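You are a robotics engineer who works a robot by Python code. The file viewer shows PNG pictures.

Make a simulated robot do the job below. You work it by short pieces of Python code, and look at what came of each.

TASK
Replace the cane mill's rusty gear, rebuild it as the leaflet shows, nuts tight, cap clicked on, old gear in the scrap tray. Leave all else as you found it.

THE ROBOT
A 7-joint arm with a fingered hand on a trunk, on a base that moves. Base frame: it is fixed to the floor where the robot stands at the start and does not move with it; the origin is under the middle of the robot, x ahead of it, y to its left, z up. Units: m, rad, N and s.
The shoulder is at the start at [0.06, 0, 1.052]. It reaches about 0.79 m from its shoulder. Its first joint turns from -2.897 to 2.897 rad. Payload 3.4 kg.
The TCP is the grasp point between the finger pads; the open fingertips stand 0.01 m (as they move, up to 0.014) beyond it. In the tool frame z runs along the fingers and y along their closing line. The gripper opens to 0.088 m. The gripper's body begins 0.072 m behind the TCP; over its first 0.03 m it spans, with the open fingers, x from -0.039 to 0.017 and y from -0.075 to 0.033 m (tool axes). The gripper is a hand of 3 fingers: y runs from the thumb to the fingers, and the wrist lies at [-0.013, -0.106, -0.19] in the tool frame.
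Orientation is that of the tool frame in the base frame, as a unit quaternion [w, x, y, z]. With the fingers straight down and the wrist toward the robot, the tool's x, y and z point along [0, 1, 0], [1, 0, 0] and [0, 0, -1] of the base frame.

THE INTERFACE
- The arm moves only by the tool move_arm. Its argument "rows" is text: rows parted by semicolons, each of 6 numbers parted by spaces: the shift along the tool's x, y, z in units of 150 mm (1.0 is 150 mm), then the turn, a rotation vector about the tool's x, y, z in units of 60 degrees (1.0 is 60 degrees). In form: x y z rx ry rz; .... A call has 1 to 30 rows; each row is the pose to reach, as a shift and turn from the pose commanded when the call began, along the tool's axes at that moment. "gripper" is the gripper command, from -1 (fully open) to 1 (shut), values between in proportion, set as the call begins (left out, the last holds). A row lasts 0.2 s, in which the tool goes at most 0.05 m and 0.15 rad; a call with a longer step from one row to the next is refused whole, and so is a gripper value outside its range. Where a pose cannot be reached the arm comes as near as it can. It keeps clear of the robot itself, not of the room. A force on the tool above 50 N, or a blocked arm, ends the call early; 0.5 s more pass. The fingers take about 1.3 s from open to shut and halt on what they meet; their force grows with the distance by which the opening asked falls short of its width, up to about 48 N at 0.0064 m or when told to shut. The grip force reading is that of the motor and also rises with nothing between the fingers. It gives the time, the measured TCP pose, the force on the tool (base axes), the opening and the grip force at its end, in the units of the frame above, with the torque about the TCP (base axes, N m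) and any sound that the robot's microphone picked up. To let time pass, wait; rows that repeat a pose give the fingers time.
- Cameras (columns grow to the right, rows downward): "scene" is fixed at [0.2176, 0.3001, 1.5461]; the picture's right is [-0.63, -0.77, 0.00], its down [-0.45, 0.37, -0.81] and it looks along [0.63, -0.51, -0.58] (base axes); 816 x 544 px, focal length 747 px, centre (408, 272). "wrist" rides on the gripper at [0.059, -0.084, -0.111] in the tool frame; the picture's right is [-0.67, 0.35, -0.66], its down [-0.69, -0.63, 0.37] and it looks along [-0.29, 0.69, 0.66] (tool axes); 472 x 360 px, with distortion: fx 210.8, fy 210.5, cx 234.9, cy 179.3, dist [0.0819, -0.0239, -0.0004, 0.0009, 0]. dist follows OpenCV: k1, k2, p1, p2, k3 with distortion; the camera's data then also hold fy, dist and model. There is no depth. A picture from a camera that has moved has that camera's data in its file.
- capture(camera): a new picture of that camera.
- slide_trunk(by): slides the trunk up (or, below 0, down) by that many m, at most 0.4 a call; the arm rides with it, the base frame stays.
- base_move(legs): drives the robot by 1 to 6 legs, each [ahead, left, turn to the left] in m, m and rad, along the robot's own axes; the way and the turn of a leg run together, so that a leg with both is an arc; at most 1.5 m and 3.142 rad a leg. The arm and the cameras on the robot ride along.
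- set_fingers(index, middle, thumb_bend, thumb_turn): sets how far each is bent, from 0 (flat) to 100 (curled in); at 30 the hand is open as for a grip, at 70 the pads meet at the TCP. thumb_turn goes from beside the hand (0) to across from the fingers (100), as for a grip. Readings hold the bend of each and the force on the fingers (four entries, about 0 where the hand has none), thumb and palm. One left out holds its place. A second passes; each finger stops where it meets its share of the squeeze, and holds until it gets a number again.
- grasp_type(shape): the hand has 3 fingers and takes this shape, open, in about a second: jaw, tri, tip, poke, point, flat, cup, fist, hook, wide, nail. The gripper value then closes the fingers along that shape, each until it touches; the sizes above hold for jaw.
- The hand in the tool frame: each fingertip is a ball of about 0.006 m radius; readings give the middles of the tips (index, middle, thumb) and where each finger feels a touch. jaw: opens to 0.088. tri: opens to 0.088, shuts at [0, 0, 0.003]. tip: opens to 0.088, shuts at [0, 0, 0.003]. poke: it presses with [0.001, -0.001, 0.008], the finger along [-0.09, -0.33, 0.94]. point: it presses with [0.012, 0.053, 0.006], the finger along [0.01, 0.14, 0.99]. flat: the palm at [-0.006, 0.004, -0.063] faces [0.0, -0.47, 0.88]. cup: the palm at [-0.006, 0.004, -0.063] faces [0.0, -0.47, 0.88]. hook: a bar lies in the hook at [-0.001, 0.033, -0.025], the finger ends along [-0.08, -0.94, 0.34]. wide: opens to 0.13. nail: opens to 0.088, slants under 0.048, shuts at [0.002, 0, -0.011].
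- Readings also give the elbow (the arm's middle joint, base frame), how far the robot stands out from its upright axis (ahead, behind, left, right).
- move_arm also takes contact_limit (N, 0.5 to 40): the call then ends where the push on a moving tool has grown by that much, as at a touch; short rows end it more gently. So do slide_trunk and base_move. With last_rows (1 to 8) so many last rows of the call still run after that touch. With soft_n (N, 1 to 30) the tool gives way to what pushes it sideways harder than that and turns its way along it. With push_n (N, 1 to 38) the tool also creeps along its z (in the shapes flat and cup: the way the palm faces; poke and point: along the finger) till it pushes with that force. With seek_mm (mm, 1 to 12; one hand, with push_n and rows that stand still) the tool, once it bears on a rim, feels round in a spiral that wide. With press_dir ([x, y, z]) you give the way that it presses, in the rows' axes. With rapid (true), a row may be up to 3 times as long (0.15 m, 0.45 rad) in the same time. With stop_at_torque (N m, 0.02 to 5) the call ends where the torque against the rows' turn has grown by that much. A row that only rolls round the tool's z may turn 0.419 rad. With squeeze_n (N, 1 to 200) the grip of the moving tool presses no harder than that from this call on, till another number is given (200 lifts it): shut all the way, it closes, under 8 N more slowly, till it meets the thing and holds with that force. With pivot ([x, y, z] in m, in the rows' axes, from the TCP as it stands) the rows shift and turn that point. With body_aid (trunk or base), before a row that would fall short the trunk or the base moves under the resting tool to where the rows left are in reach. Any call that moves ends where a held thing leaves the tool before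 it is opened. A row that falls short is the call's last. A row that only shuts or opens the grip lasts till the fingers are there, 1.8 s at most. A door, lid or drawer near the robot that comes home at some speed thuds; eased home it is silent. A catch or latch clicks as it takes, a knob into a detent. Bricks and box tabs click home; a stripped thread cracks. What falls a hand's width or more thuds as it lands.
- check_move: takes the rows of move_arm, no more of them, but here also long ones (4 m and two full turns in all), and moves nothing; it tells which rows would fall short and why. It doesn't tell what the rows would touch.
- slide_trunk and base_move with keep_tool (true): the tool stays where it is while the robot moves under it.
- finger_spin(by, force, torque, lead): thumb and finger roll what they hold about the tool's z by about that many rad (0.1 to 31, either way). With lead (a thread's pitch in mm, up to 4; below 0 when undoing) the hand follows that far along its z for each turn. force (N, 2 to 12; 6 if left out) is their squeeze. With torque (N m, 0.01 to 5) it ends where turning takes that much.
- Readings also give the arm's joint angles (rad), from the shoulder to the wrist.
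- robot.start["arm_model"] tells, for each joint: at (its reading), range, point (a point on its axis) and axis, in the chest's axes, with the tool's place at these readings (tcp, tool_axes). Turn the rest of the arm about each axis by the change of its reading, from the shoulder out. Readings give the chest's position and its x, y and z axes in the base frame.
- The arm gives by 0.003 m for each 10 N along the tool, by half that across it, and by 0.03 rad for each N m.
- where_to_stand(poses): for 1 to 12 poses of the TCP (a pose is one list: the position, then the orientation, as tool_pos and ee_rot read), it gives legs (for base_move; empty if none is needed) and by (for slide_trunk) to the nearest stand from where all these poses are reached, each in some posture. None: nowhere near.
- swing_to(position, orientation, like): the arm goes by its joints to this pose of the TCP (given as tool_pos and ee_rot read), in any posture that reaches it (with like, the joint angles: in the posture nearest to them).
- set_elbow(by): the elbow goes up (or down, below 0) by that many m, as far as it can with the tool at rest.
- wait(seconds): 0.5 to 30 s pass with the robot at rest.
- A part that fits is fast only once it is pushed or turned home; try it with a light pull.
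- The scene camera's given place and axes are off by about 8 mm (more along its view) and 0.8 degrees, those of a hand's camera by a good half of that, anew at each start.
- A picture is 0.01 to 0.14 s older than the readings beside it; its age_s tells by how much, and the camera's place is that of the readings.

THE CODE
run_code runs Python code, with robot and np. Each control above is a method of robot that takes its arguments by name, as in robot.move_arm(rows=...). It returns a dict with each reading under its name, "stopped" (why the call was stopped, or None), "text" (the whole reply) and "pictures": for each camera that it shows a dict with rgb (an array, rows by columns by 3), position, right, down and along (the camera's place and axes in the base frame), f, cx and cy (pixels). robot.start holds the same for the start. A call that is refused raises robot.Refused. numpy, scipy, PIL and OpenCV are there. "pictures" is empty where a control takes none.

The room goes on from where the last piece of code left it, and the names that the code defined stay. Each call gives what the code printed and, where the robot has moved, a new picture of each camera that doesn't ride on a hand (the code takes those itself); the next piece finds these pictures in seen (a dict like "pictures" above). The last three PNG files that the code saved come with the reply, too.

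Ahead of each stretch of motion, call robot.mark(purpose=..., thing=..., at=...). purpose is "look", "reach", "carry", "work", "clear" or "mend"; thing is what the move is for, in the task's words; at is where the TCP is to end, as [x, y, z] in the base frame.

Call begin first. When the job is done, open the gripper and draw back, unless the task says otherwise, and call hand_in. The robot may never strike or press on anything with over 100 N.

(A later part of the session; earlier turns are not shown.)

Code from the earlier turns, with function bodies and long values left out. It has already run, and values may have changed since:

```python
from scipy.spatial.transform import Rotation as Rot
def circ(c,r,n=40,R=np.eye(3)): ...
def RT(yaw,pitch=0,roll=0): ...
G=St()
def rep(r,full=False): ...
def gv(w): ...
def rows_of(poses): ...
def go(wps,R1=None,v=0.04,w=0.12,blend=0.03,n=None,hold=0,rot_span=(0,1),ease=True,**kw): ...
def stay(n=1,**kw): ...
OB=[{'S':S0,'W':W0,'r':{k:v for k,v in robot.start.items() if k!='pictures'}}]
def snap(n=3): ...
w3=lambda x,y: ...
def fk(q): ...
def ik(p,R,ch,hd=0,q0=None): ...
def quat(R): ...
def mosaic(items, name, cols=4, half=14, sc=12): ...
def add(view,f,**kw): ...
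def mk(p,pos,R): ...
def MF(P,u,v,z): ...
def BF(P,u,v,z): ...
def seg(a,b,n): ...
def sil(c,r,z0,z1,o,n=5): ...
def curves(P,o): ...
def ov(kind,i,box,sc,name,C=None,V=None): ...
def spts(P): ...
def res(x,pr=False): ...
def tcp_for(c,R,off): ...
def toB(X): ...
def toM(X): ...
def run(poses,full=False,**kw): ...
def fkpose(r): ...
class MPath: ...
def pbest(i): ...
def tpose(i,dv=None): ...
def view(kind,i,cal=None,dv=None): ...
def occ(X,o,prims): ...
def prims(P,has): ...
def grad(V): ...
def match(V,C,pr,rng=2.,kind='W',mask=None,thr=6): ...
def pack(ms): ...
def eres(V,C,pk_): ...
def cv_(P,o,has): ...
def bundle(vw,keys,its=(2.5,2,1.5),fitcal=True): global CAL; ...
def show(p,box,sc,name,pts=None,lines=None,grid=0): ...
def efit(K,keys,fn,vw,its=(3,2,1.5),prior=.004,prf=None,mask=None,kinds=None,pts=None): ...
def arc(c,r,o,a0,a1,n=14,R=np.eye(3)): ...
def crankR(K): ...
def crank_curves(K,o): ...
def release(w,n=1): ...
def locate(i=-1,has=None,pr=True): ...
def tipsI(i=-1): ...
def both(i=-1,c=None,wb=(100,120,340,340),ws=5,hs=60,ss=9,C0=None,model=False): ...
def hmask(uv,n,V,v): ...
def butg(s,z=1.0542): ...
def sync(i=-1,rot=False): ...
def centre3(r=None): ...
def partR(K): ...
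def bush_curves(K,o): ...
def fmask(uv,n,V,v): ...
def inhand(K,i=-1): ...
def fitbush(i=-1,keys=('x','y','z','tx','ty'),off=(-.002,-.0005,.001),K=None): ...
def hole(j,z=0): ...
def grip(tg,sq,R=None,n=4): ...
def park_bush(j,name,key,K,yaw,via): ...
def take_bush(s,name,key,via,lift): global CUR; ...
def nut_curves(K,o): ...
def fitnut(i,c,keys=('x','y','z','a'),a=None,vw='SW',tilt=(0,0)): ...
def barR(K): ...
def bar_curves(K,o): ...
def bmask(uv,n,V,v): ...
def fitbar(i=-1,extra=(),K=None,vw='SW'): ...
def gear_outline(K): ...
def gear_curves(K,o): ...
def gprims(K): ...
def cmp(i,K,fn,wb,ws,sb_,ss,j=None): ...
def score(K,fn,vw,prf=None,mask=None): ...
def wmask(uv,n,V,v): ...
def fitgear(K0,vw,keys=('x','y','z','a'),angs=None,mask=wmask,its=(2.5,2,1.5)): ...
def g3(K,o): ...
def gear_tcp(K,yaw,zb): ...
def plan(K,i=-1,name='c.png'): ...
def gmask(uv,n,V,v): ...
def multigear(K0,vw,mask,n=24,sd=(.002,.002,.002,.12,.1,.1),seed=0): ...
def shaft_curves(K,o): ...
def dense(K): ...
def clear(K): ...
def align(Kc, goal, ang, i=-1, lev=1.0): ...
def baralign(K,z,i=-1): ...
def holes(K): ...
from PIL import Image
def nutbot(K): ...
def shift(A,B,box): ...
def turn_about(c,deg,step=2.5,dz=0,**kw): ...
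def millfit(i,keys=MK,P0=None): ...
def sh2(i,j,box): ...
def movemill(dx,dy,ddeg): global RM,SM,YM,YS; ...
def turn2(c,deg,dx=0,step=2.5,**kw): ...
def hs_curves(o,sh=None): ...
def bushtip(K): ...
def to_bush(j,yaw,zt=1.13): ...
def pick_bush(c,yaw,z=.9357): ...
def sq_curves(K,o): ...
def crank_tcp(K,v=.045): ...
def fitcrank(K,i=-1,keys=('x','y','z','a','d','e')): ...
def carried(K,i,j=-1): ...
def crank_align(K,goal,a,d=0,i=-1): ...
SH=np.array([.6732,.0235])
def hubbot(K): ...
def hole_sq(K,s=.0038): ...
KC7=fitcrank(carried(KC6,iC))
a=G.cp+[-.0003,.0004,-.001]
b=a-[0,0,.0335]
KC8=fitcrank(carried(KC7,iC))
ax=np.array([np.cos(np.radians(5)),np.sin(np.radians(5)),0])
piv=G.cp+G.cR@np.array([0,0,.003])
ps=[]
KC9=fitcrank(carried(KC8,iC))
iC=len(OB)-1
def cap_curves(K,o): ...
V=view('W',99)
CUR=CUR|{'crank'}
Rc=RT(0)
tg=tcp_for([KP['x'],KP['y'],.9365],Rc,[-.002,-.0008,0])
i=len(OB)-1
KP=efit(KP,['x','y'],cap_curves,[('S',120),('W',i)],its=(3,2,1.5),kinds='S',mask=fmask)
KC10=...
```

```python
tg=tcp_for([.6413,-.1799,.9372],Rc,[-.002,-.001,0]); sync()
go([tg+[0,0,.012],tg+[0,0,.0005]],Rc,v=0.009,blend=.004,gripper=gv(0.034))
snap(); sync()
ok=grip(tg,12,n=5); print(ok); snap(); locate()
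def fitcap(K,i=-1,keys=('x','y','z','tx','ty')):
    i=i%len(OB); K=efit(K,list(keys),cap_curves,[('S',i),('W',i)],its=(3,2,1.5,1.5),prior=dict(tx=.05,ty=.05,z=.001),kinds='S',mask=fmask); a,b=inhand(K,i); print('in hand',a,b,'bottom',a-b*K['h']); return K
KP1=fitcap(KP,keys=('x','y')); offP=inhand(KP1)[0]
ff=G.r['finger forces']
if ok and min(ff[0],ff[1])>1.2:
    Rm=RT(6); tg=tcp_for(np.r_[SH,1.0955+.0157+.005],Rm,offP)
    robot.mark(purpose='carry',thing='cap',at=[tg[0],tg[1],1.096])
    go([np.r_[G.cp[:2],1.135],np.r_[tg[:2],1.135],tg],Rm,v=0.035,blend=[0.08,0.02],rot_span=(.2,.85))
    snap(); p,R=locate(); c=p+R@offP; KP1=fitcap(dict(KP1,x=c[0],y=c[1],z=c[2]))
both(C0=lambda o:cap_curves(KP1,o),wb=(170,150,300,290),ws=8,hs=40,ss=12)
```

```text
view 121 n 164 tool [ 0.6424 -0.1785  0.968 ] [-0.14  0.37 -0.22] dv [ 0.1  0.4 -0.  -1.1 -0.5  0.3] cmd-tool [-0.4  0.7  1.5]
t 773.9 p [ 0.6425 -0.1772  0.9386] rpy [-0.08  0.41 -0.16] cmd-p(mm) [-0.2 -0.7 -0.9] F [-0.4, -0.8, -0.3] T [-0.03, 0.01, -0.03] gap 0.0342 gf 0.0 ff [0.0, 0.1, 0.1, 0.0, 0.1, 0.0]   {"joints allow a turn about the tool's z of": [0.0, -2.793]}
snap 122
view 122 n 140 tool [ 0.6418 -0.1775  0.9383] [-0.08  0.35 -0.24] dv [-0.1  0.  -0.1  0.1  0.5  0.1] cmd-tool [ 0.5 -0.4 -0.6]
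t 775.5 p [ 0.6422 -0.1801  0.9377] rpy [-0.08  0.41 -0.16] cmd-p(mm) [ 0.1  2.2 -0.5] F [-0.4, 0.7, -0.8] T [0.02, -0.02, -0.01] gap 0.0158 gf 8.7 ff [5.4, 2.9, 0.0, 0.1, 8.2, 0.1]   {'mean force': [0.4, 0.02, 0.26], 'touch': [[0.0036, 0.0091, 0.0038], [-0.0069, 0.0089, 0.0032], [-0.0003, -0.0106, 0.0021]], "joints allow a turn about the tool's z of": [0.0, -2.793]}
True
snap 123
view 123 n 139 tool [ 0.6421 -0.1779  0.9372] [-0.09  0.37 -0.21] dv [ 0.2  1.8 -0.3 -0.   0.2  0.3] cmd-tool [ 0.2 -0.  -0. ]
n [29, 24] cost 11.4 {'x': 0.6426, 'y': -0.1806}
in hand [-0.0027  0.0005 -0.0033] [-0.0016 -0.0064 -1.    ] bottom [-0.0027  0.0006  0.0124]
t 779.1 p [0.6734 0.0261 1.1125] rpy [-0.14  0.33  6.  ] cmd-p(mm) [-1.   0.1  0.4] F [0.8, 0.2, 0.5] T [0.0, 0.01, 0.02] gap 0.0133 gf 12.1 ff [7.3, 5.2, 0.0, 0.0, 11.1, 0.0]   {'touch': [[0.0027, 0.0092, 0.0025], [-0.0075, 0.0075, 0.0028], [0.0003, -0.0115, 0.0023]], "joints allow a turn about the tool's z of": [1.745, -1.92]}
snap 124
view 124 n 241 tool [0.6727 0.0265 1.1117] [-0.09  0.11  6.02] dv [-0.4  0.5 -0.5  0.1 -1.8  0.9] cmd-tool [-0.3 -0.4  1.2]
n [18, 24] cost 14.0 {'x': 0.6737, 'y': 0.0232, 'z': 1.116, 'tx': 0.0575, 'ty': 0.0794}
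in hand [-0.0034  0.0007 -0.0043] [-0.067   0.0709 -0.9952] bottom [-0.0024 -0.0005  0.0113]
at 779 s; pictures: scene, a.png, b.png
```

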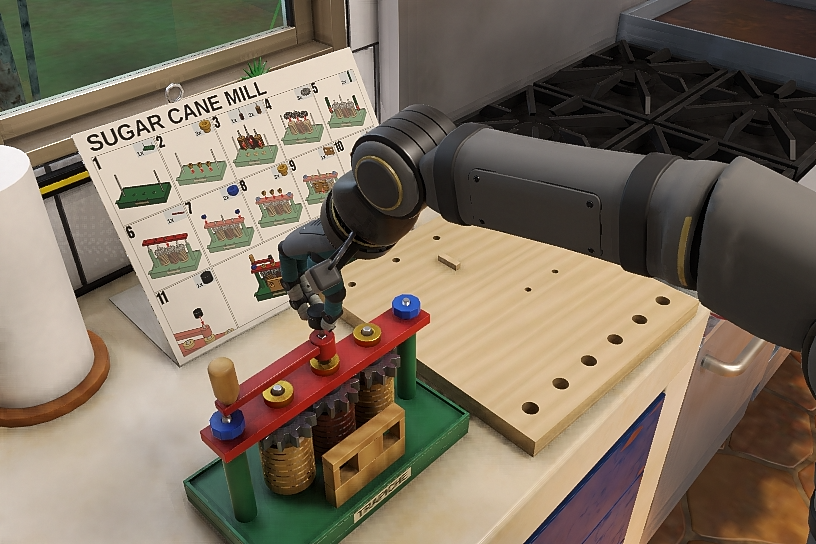

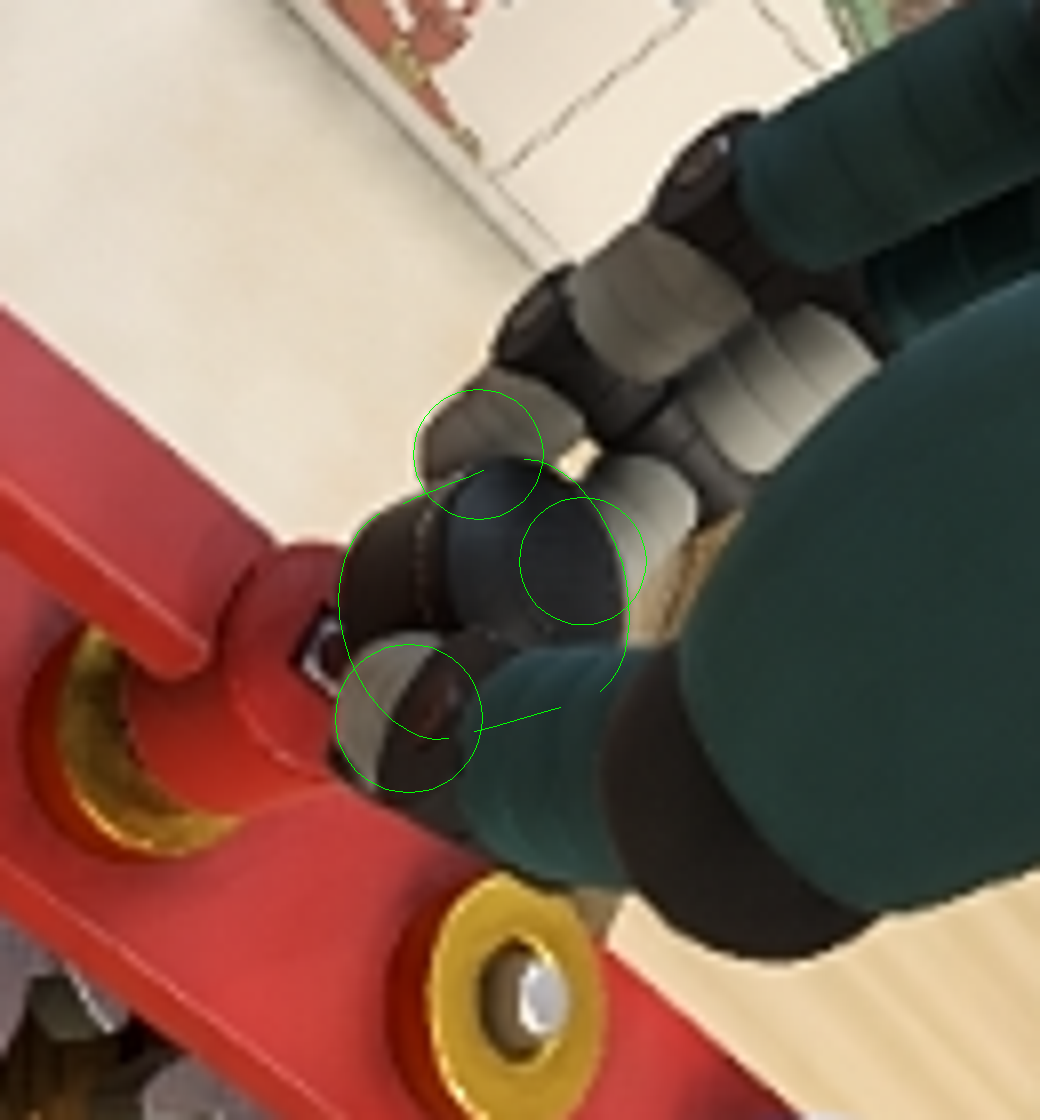

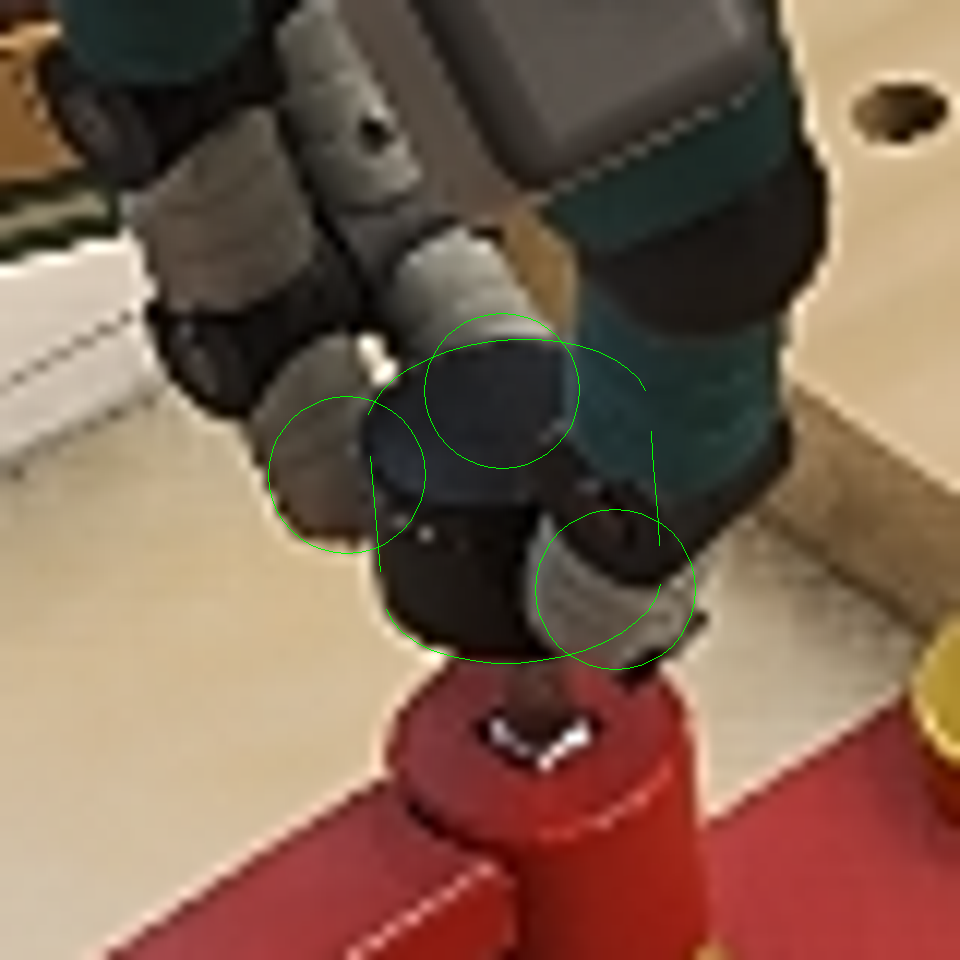

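```python
ims=[Image.fromarray((255*(OB[i]['W']['rgb']/255.)**.6).astype(np.uint8)).crop((200,190,265,255)).resize((585,585),Image.LANCZOS) for i in (123,124)]
ims+=[Image.fromarray((255*(OB[i]['S']['rgb']/255.)**.7).astype(np.uint8)).crop((300,300,345,345)).resize((585,585),Image.LANCZOS) for i in (121,124)]
im=Image.new('RGB',(1170,1170)); [im.paste(x,((k%2)*585,(k//2)*585)) for k,x in enumerate(ims)]; im.save('a.png')
def pin_curves(K,o):
    C={}; c=np.array([K['x'],K['y'],1.09])
    for j,l in enumerate(sil(c,.0027,1.087,1.094,o,8)): C['p%d'%j]=l
    h=np.array([K['x']+K['hx'],K['y']+K['hy'],1.0837]); C['hub']=circ(h,.0112,40,crankR(KC10)); C['sq']=np.concatenate([seg(a,b,5) for a,b in zip(hole_sq(dict(KC10,x=h[0],y=h[1]))[:-1],hole_sq(dict(KC10,x=h[0],y=h[1]))[1:])])
    C['top']=circ(np.array([K['x'],K['y'],1.0955]),.0022,12)
    return C
KPin=dict(x=.6735,y=.0238,hx=0,hy=0)
V=view('S',121); ov('S',121,(303,318,343,358),22,'b.png',pin_curves(KPin,V['position']))
V=view('W',124); ov('W',124,(190,210,235,255),20,'c.png',pin_curves(KPin,V['position']))
for i in (123,124):
    p,R=tpose(i); c=p+R@offP; K=efit(dict(KP,x=c[0],y=c[1],z=c[2]),['x','y'],cap_curves,[('W',i)],its=(3,2,1.5),kinds='S',mask=fmask); print(inhand(K,i)[0])
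```

```text
n [25] cost 3.9 {'x': 0.6426, 'y': -0.1805}
[-0.0027  0.0006 -0.0033]
n [25] cost 5.1 {'x': 0.6738, 'y': 0.0234}
[-0.0032  0.0008 -0.0033]
at 779 s; pictures: a.png, b.png, c.png
```

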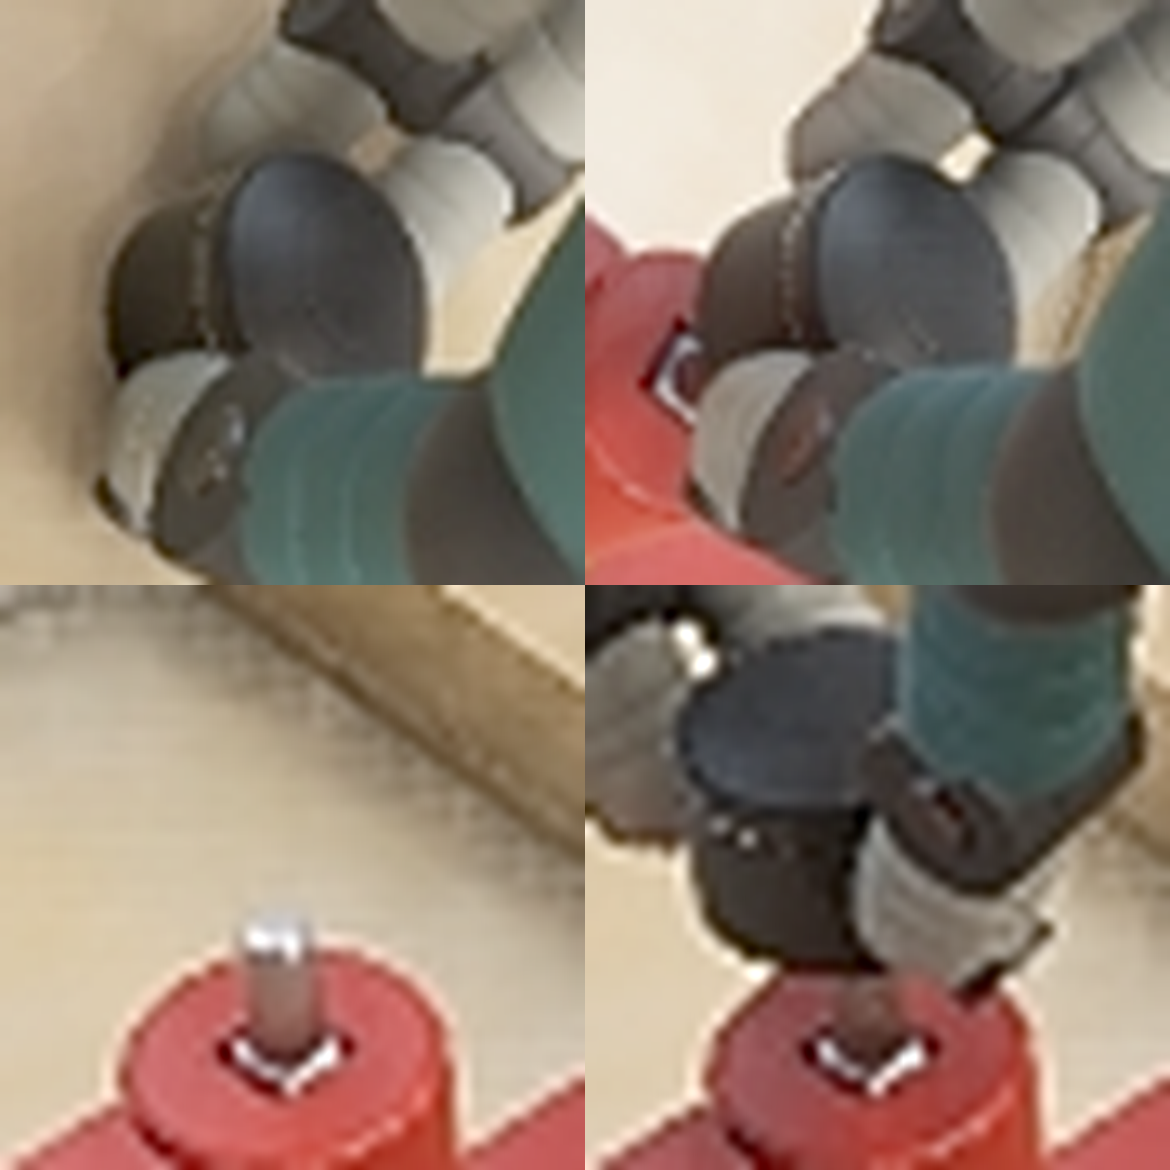

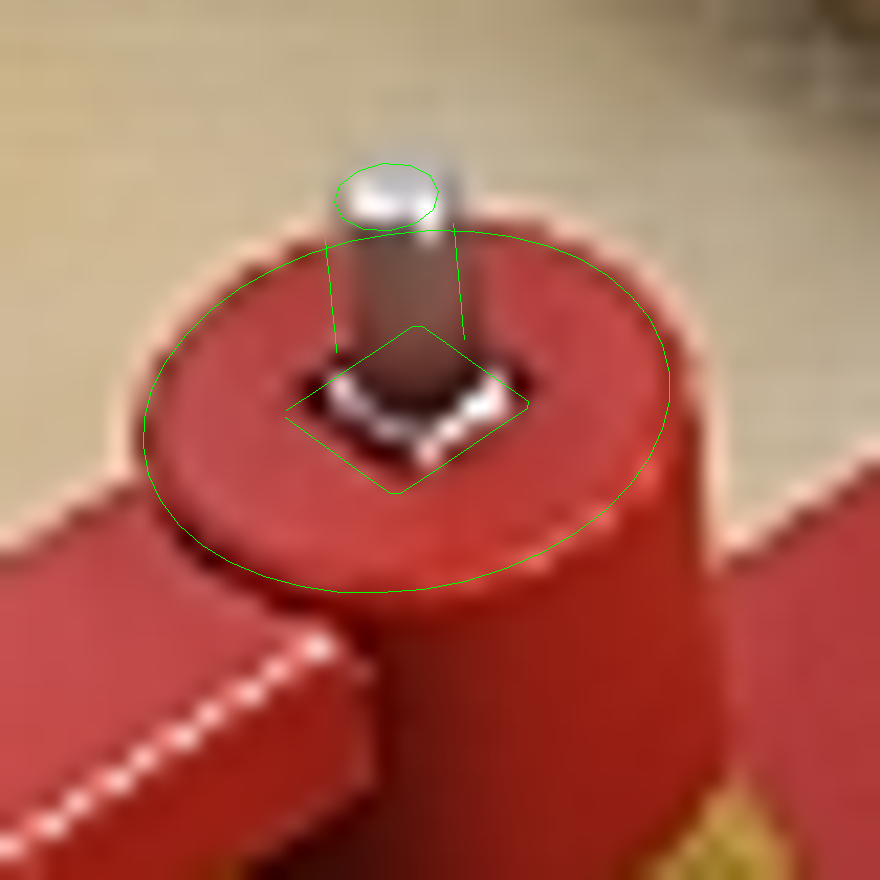

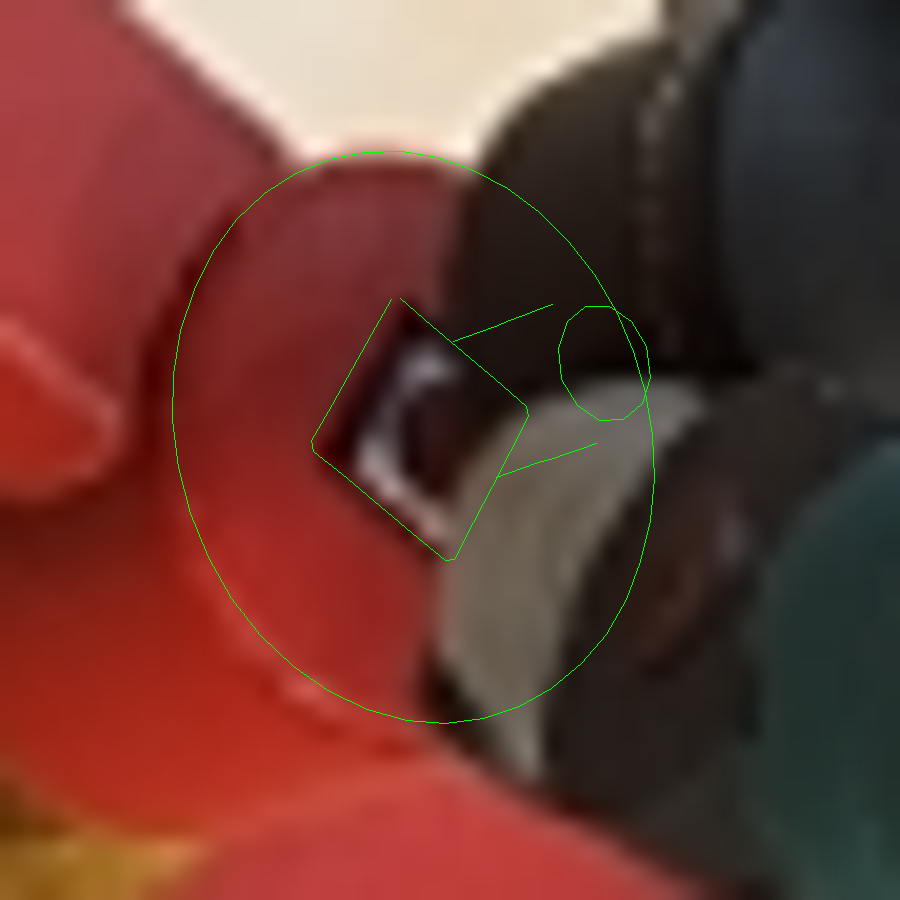

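```python
a=G.cp+[-.0004,0,-.002]; b=np.r_[a[:2],1.0945]
go([a,b],v=0.002,blend=.0003,ease=False,contact_limit=3)
snap(); p,R=locate(); c=p+R@offP; KP2=fitcap(dict(KP,x=c[0],y=c[1],z=c[2]),keys=('x','y','z'))
both(C0=lambda o:cap_curves(KP2,o),wb=(170,150,300,290),ws=8,hs=40,ss=12)
```

```text
t 781.8 p [0.6732 0.0267 1.0973] rpy [-0.15  0.17  6.  ] cmd-p(mm) [-1.2 -0.5  0. ] F [-0.2, 0.4, 2.1] T [-0.04, -0.01, 0.01] gap 0.0135 gf 11.7 ff [7.7, 5.4, 0.0, 0.0, 11.3, 0.0] STOP stopped in row 10: the force on the tool changed by as much as was asked; the commanded pose now lies on the row's line, as far along as the tool got {'touch': [[0.0029, 0.0085, 0.0024], [-0.0082, 0.0081, 0.0027], [0.0008, -0.0108, 0.003]], "joints allow a turn about the tool's z of": [1.92, -1.92], 'stopped in row 10': "the force on the tool changed by as much as was asked; the commanded pose now lies on the row's line, as far along as the tool got"}
snap 125
view 125 n 241 tool [0.6726 0.0263 1.0967] [-0.16  0.07  5.99] dv [-0.6 -0.4 -0.1 -0.4 -0.7  0.6] cmd-tool [-0.6 -0.2  0.6]
n [14, 24] cost 16.2 {'x': 0.6745, 'y': 0.0231, 'z': 1.0992}
in hand [-0.0034  0.0015 -0.0025] [-0.0027 -0.0012 -1.    ] bottom [-0.0033  0.0015  0.0132]
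at 782 s; pictures: scene, a.png, b.png
```

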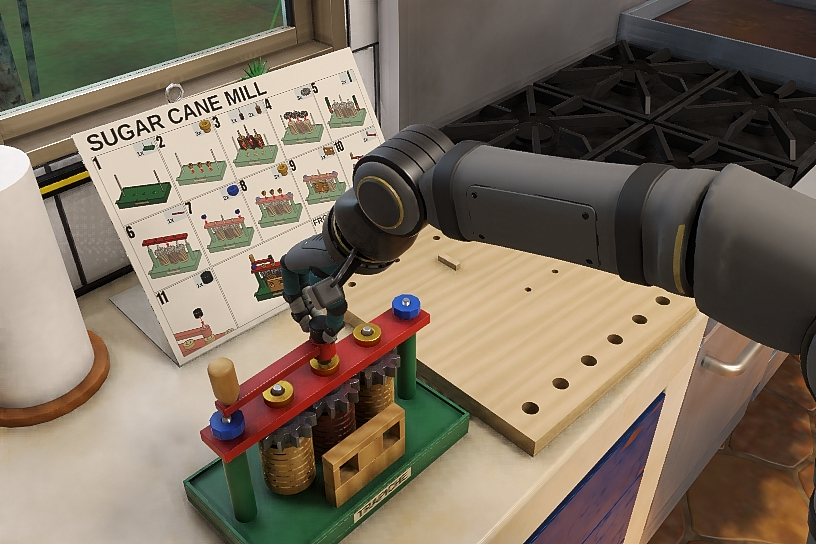

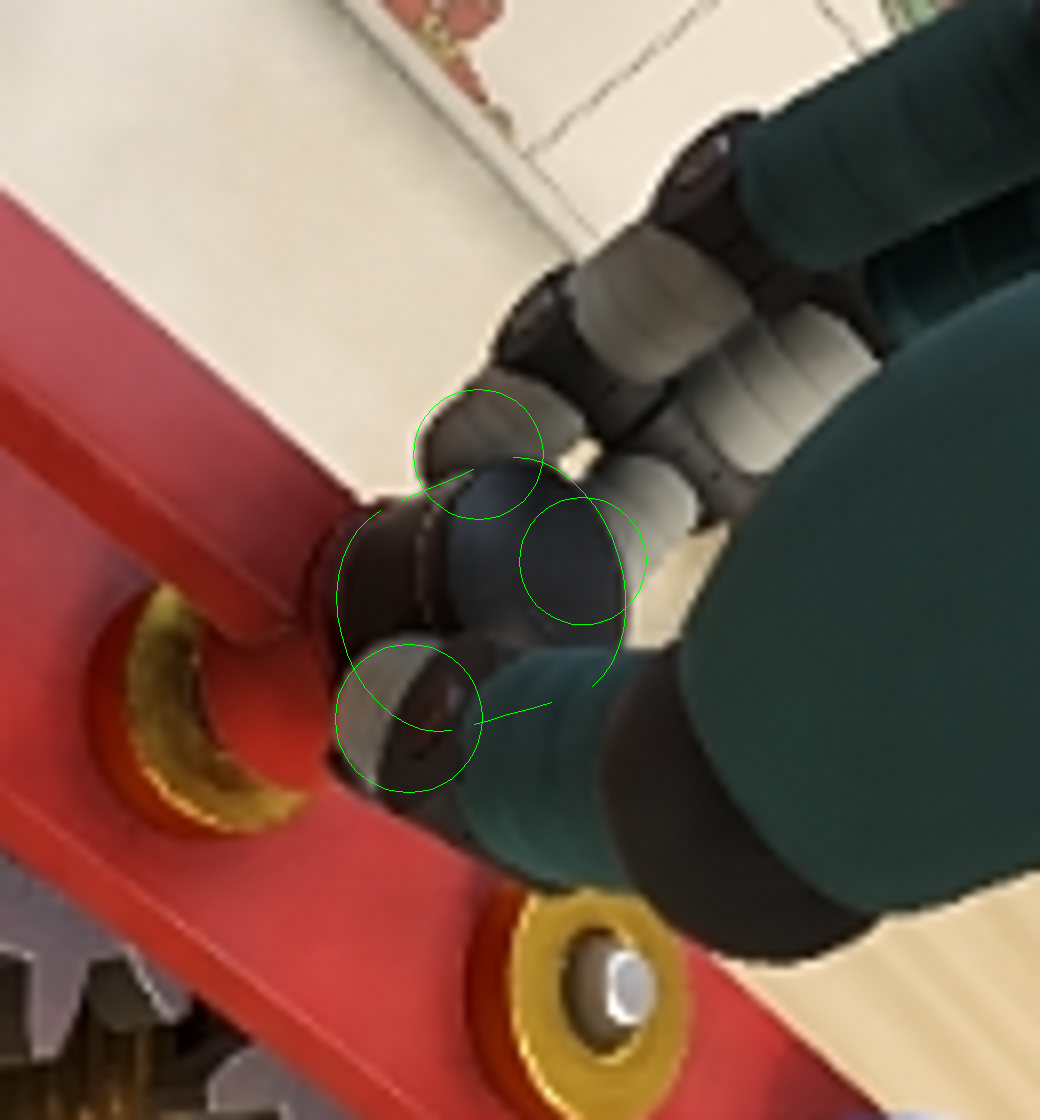

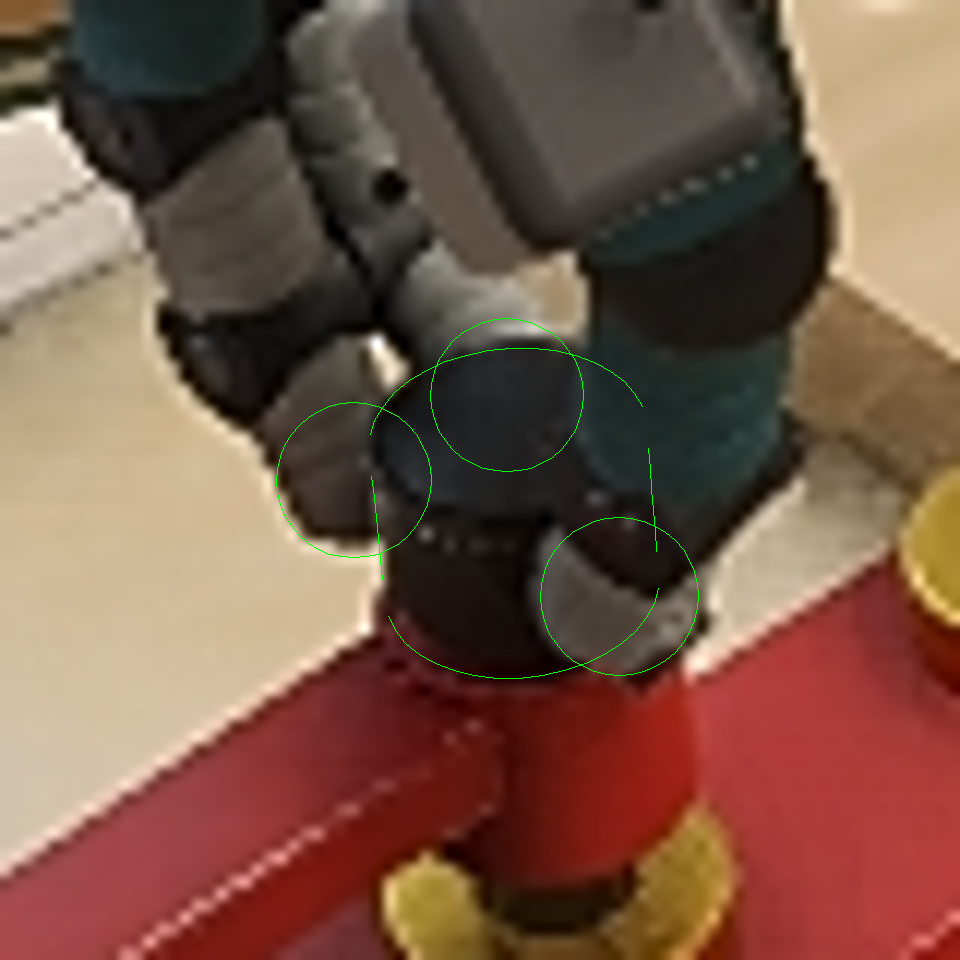

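```python
robot.mark(purpose='work',thing='cap',at=list(G.cp-[0,0,.002]))
r=go(G.cp-[0,0,.005],v=0.001,ease=False,contact_limit=12,gripper=1,squeeze_n=16)
print(r['text'][:900])
snap(); p,R=locate(); c=p+R@offP; KP2=fitcap(dict(KP2),keys=('x','y','z'))
both(C0=lambda o:cap_curves(KP2,o),wb=(170,150,300,290),ws=8,hs=40,ss=12)
```

```text
t 783.3 p [0.6742 0.0256 1.0958] rpy [-0.01 -0.16  5.91] cmd-p(mm) [-2.2  0.6 -3.5] F [0.3, 0.6, 7.7] T [-0.02, 0.02, 0.03] gap 0.0137 gf 15.6 ff [10.4, 8.6, 0.0, 0.0, 15.0, 0.1]   {'touch': [[0.0025, 0.0079, 0.003], [-0.0083, 0.0079, 0.0043], [-0.0016, -0.0115, 0.0022]], "joints allow a turn about the tool's z of": [1.92, -1.92]}
time_s: 783.3
tool_pos: [0.6742, 0.0256, 1.0958]
ee_rot: [0.001, 0.67, 0.743, 0.001]
force: [0.3, 0.6, 7.7]
ft_torque: [-0.02, 0.02, 0.03]
finger_gap: 0.0137
gripper_force: 15.6
shape: jaw
bend: [66.0, 66.0, 61.0, 100.0]
finger forces: [10.4, 8.6, 0.0, 0.0, 15.0, 0.1]
fingertips: [[0.0031, 0.0115, 0.0026], [-0.0103, 0.0105, 0.0031], [-0.0012, -0.015, 0.0028]]
touch: [[0.0025, 0.0079, 0.003], [-0.0083, 0.0079, 0.0043], [-0.0016, -0.0115, 0.0022]]
joint angles: [-0.284, 0.04, -0.084, 1.726, -0.082, 0.733, 0.138]
elbow: [0.2639, -0.0608, 1.3116]
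joints allow a turn about the tool's z of: [1.92, -1.92]
trunk travel left (down, up): [-0.526, 0.064]
robot x, y, heading: [0.162, -0.0678, -0.002]
stands out: [0.558, 0.274, 0.269, 0.268]
chest position: [0.1602, -0.0688, 1.0525]
chest axes: [[1.0, -0.0015, 0.0008], [0.0015, 1.0, -0.0006], [-0.0008, 0.0006, 1.0]]
snap 126
view 126 n 244 tool [0.6723 0.0262 1.0955] [-0.09 -0.15  6.01] dv [-0.6  0.  -0.3 -0.7 -0.5  1.4] cmd-tool [-0.3 -0.  -3.2]
n [14, 25] cost 16.3 {'x': 0.6748, 'y': 0.0223, 'z': 1.0983}
in hand [-0.0042  0.0021 -0.0027] [-0.0015  0.0027 -1.    ] bottom [-0.0041  0.002   0.013 ]
at 783 s; pictures: scene, a.png, b.png
```

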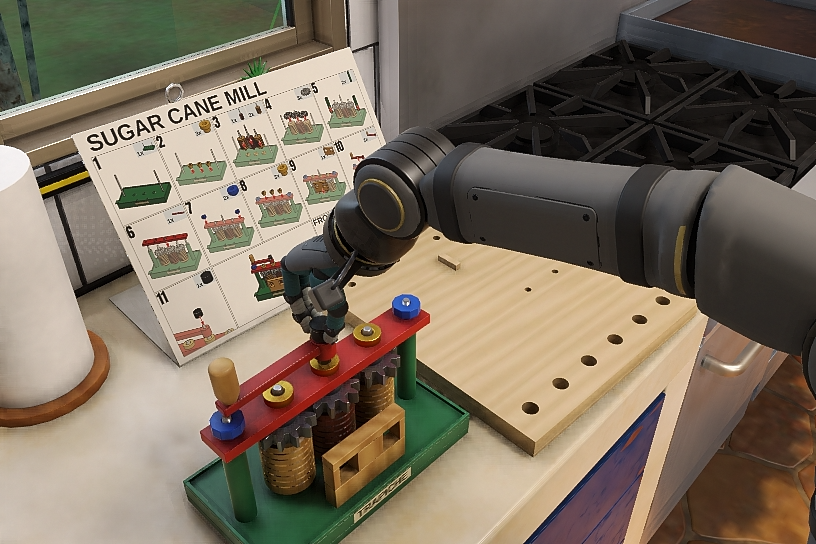

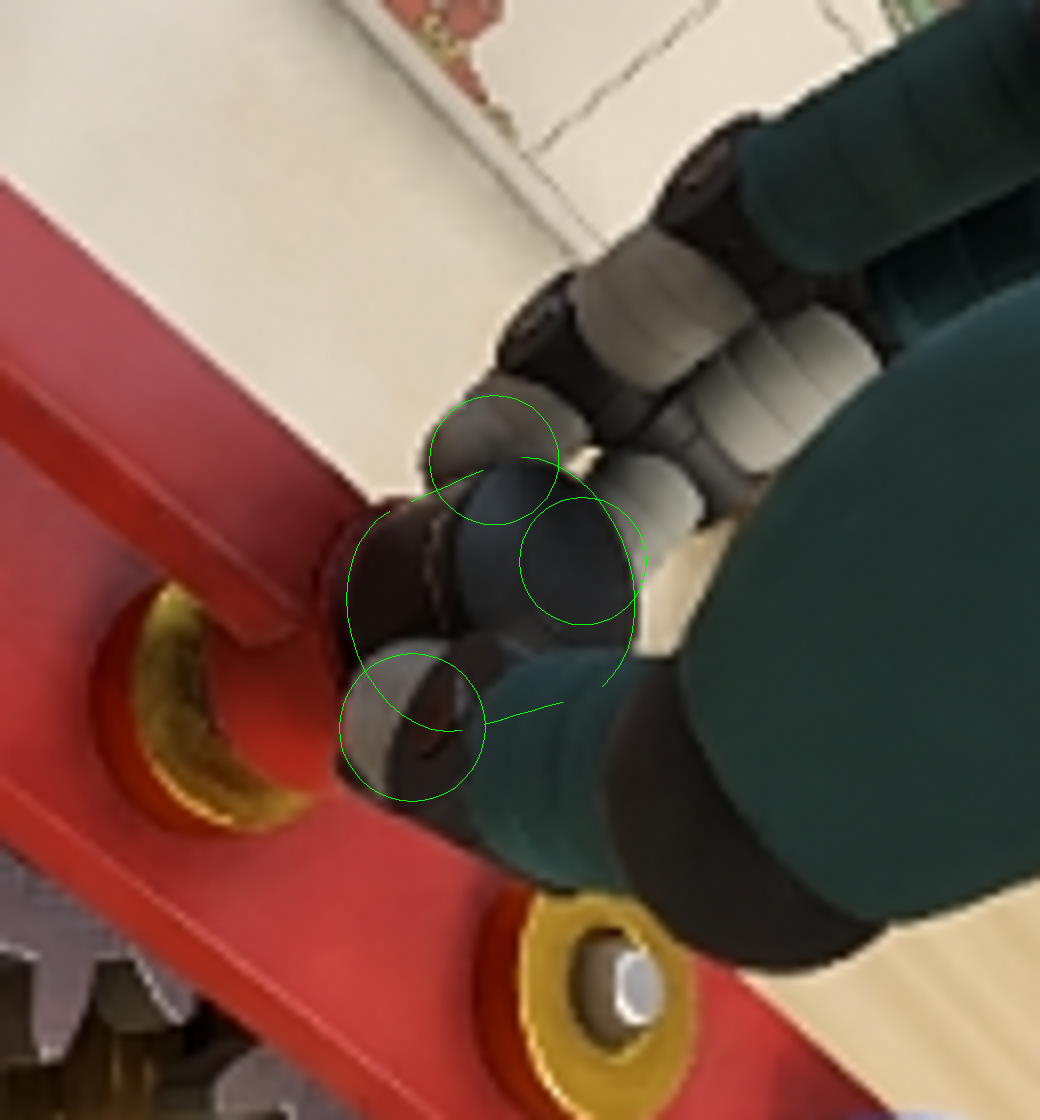

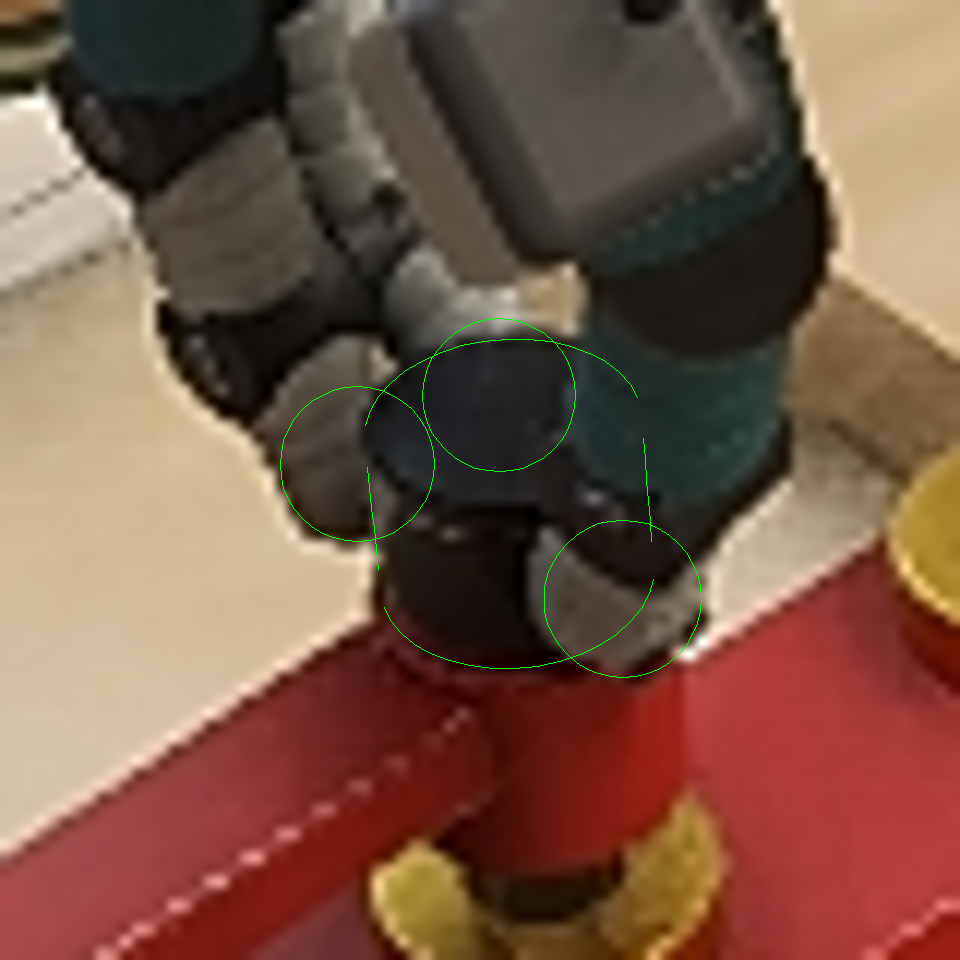

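```python
r=go(G.cp-[0,0,.0045],v=0.001,ease=False,contact_limit=12,gripper=1,squeeze_n=18)
print([l for l in r['text'].split('\n') if 'sound' in l or 'click' in l or 'fingertips' in l])
snap(); p,R=locate(); KP2=fitcap(dict(KP2),keys=('x','y','z'))
both(C0=lambda o:cap_curves(KP2,o),wb=(170,150,300,290),ws=8,hs=40,ss=12)
```

```text
t 784.6 p [0.6725 0.0254 1.0935] rpy [-0.09 -0.24  6.  ] cmd-p(mm) [-0.5  0.8 -5.7] F [-0.2, -1.0, 11.3] T [-0.02, 0.01, -0.02] gap 0.0134 gf 18.1 ff [10.2, 10.3, 0.0, 0.0, 18.6, 0.0]   {'touch': [[0.0051, 0.0087, 0.0038], [-0.0083, 0.0095, 0.0039], [-0.0014, -0.0113, 0.0025]], "joints allow a turn about the tool's z of": [1.92, -1.92], 'heard': 'snap'}
['fingertips: [[0.0072, 0.0103, 0.0029], [-0.0099, 0.0111, 0.0027], [-0.0006, -0.0138, 0.0015]]']
snap 127
view 127 n 241 tool [0.6724 0.0261 1.0937] [-0.13 -0.34  6.02] dv [-0.   0.9 -0.2 -0.4 -1.6  0.4] cmd-tool [-0.4  0.1 -5.9]
n [14, 22] cost 12.6 {'x': 0.6744, 'y': 0.0229, 'z': 1.0984}
in hand [-0.0034  0.0016 -0.0046] [-0.0022  0.0059 -1.    ] bottom [-0.0034  0.0015  0.0111]
at 785 s; pictures: scene, a.png, b.png
```

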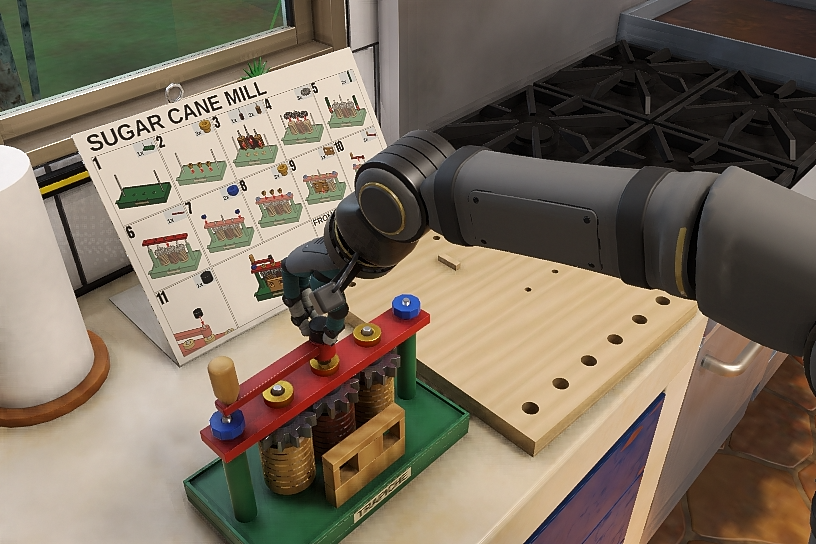

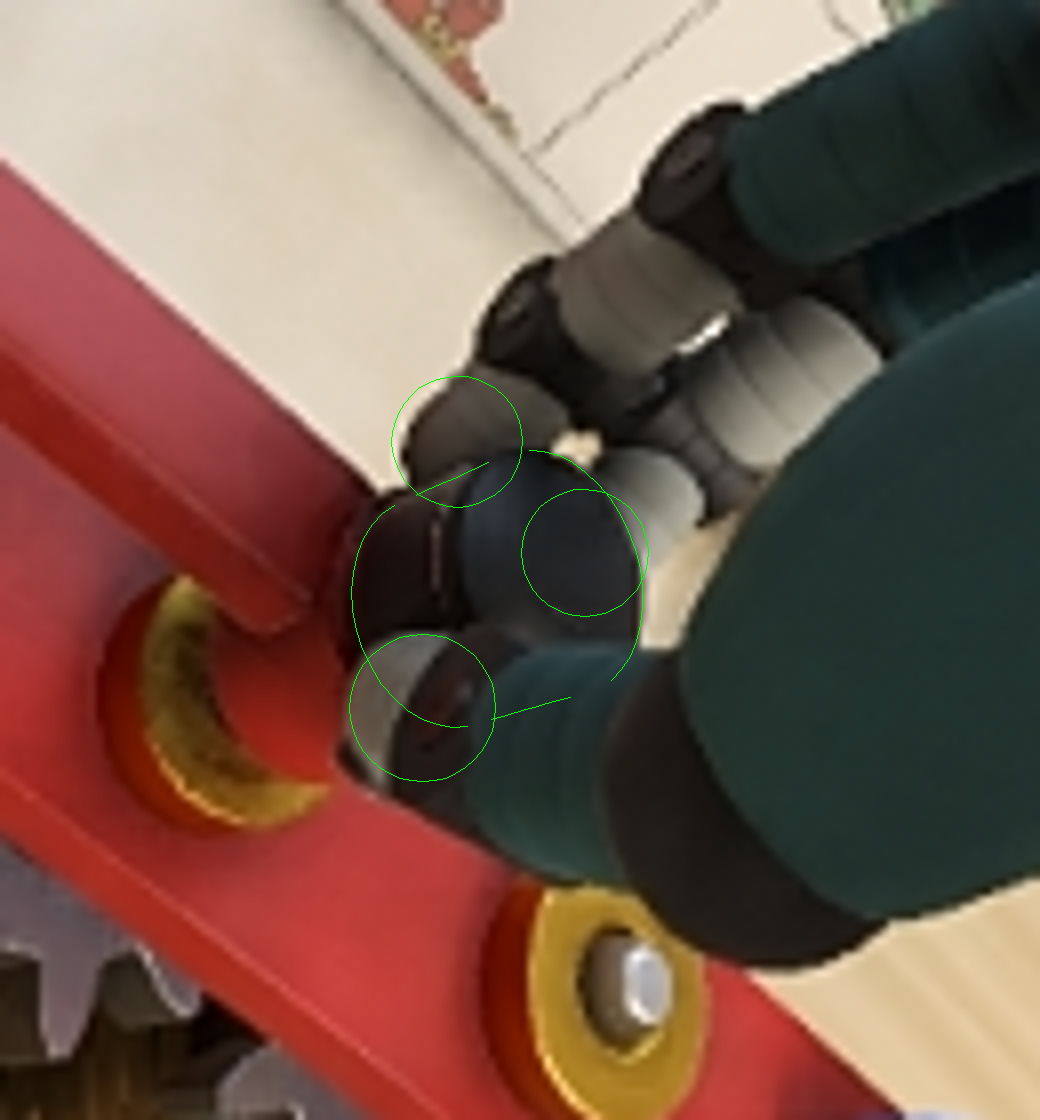

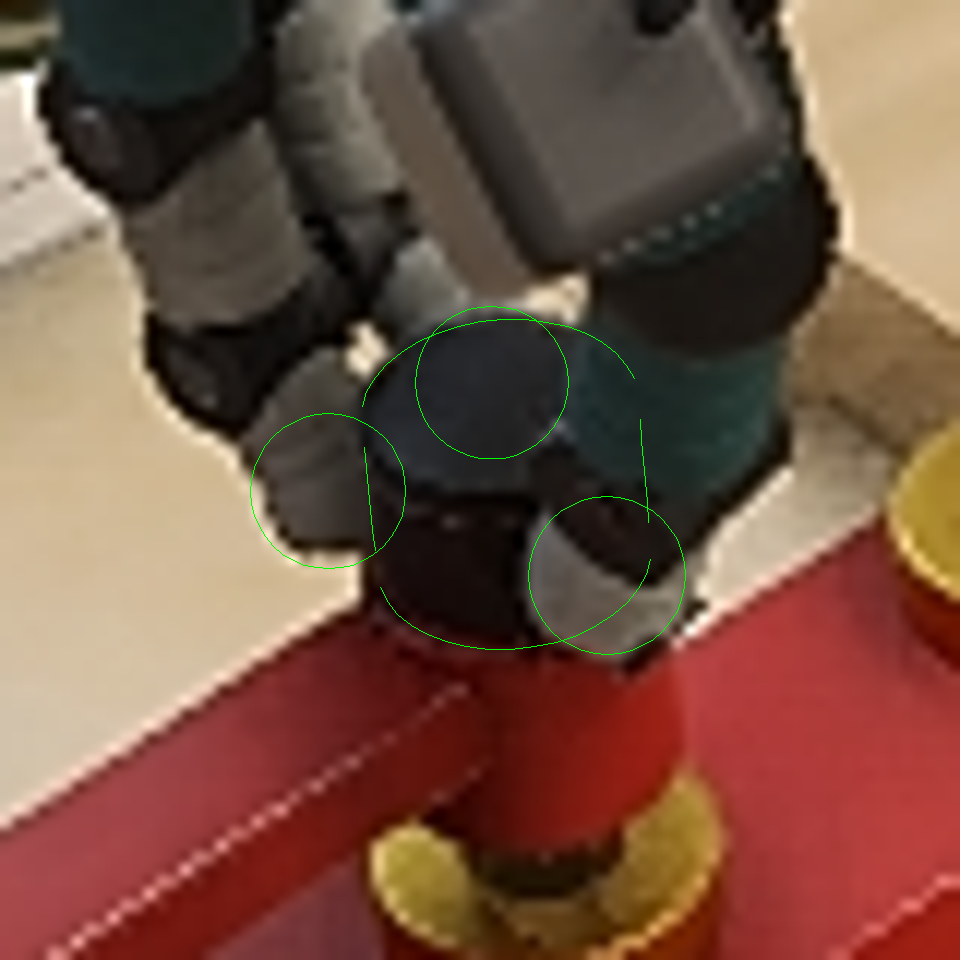

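```python
robot.mark(purpose='work',thing='cap',at=list(G.cp+[0,0,.008]))
r=go(G.cp+[0,0,.0078],v=0.002,ease=False,hold=2,gripper=1,squeeze_n=8)
snap(); p,R=locate(); KP3=fitcap(dict(KP2),keys=('x','y','z'))
both(C0=lambda o:cap_curves(KP3,o),wb=(170,150,300,290),ws=8,hs=40,ss=12)
```

```text
t 786.6 p [0.6732 0.0253 1.0961] rpy [-0.08  0.09  6.  ] cmd-p(mm) [-1.2  0.9 -0.5] F [0.6, 0.0, 2.6] T [-0.02, -0.01, 0.01] gap 0.0139 gf 8.6 ff [6.1, 5.3, 0.0, 0.0, 7.6, 0.1]   {'mean force': [0.49, -0.03, 1.18], 'touch': [[0.0028, 0.009, 0.0048], [-0.0071, 0.0092, 0.003], [0.0002, -0.0112, 0.0019]], "joints allow a turn about the tool's z of": [1.92, -1.92]}
snap 128
view 128 n 243 tool [0.672  0.0265 1.0955] [-0.1   0.05  6.06] dv [-0.6  0.4 -0.9 -0.4 -0.9  1. ] cmd-tool [ 0.1 -0.3  0.1]
n [16, 24] cost 13.4 {'x': 0.6742, 'y': 0.023, 'z': 1.0981}
in hand [-0.0037  0.0018 -0.0026] [-0.0017 -0.0008 -1.    ] bottom [-0.0036  0.0019  0.0131]
at 787 s; pictures: scene, a.png, b.png
```

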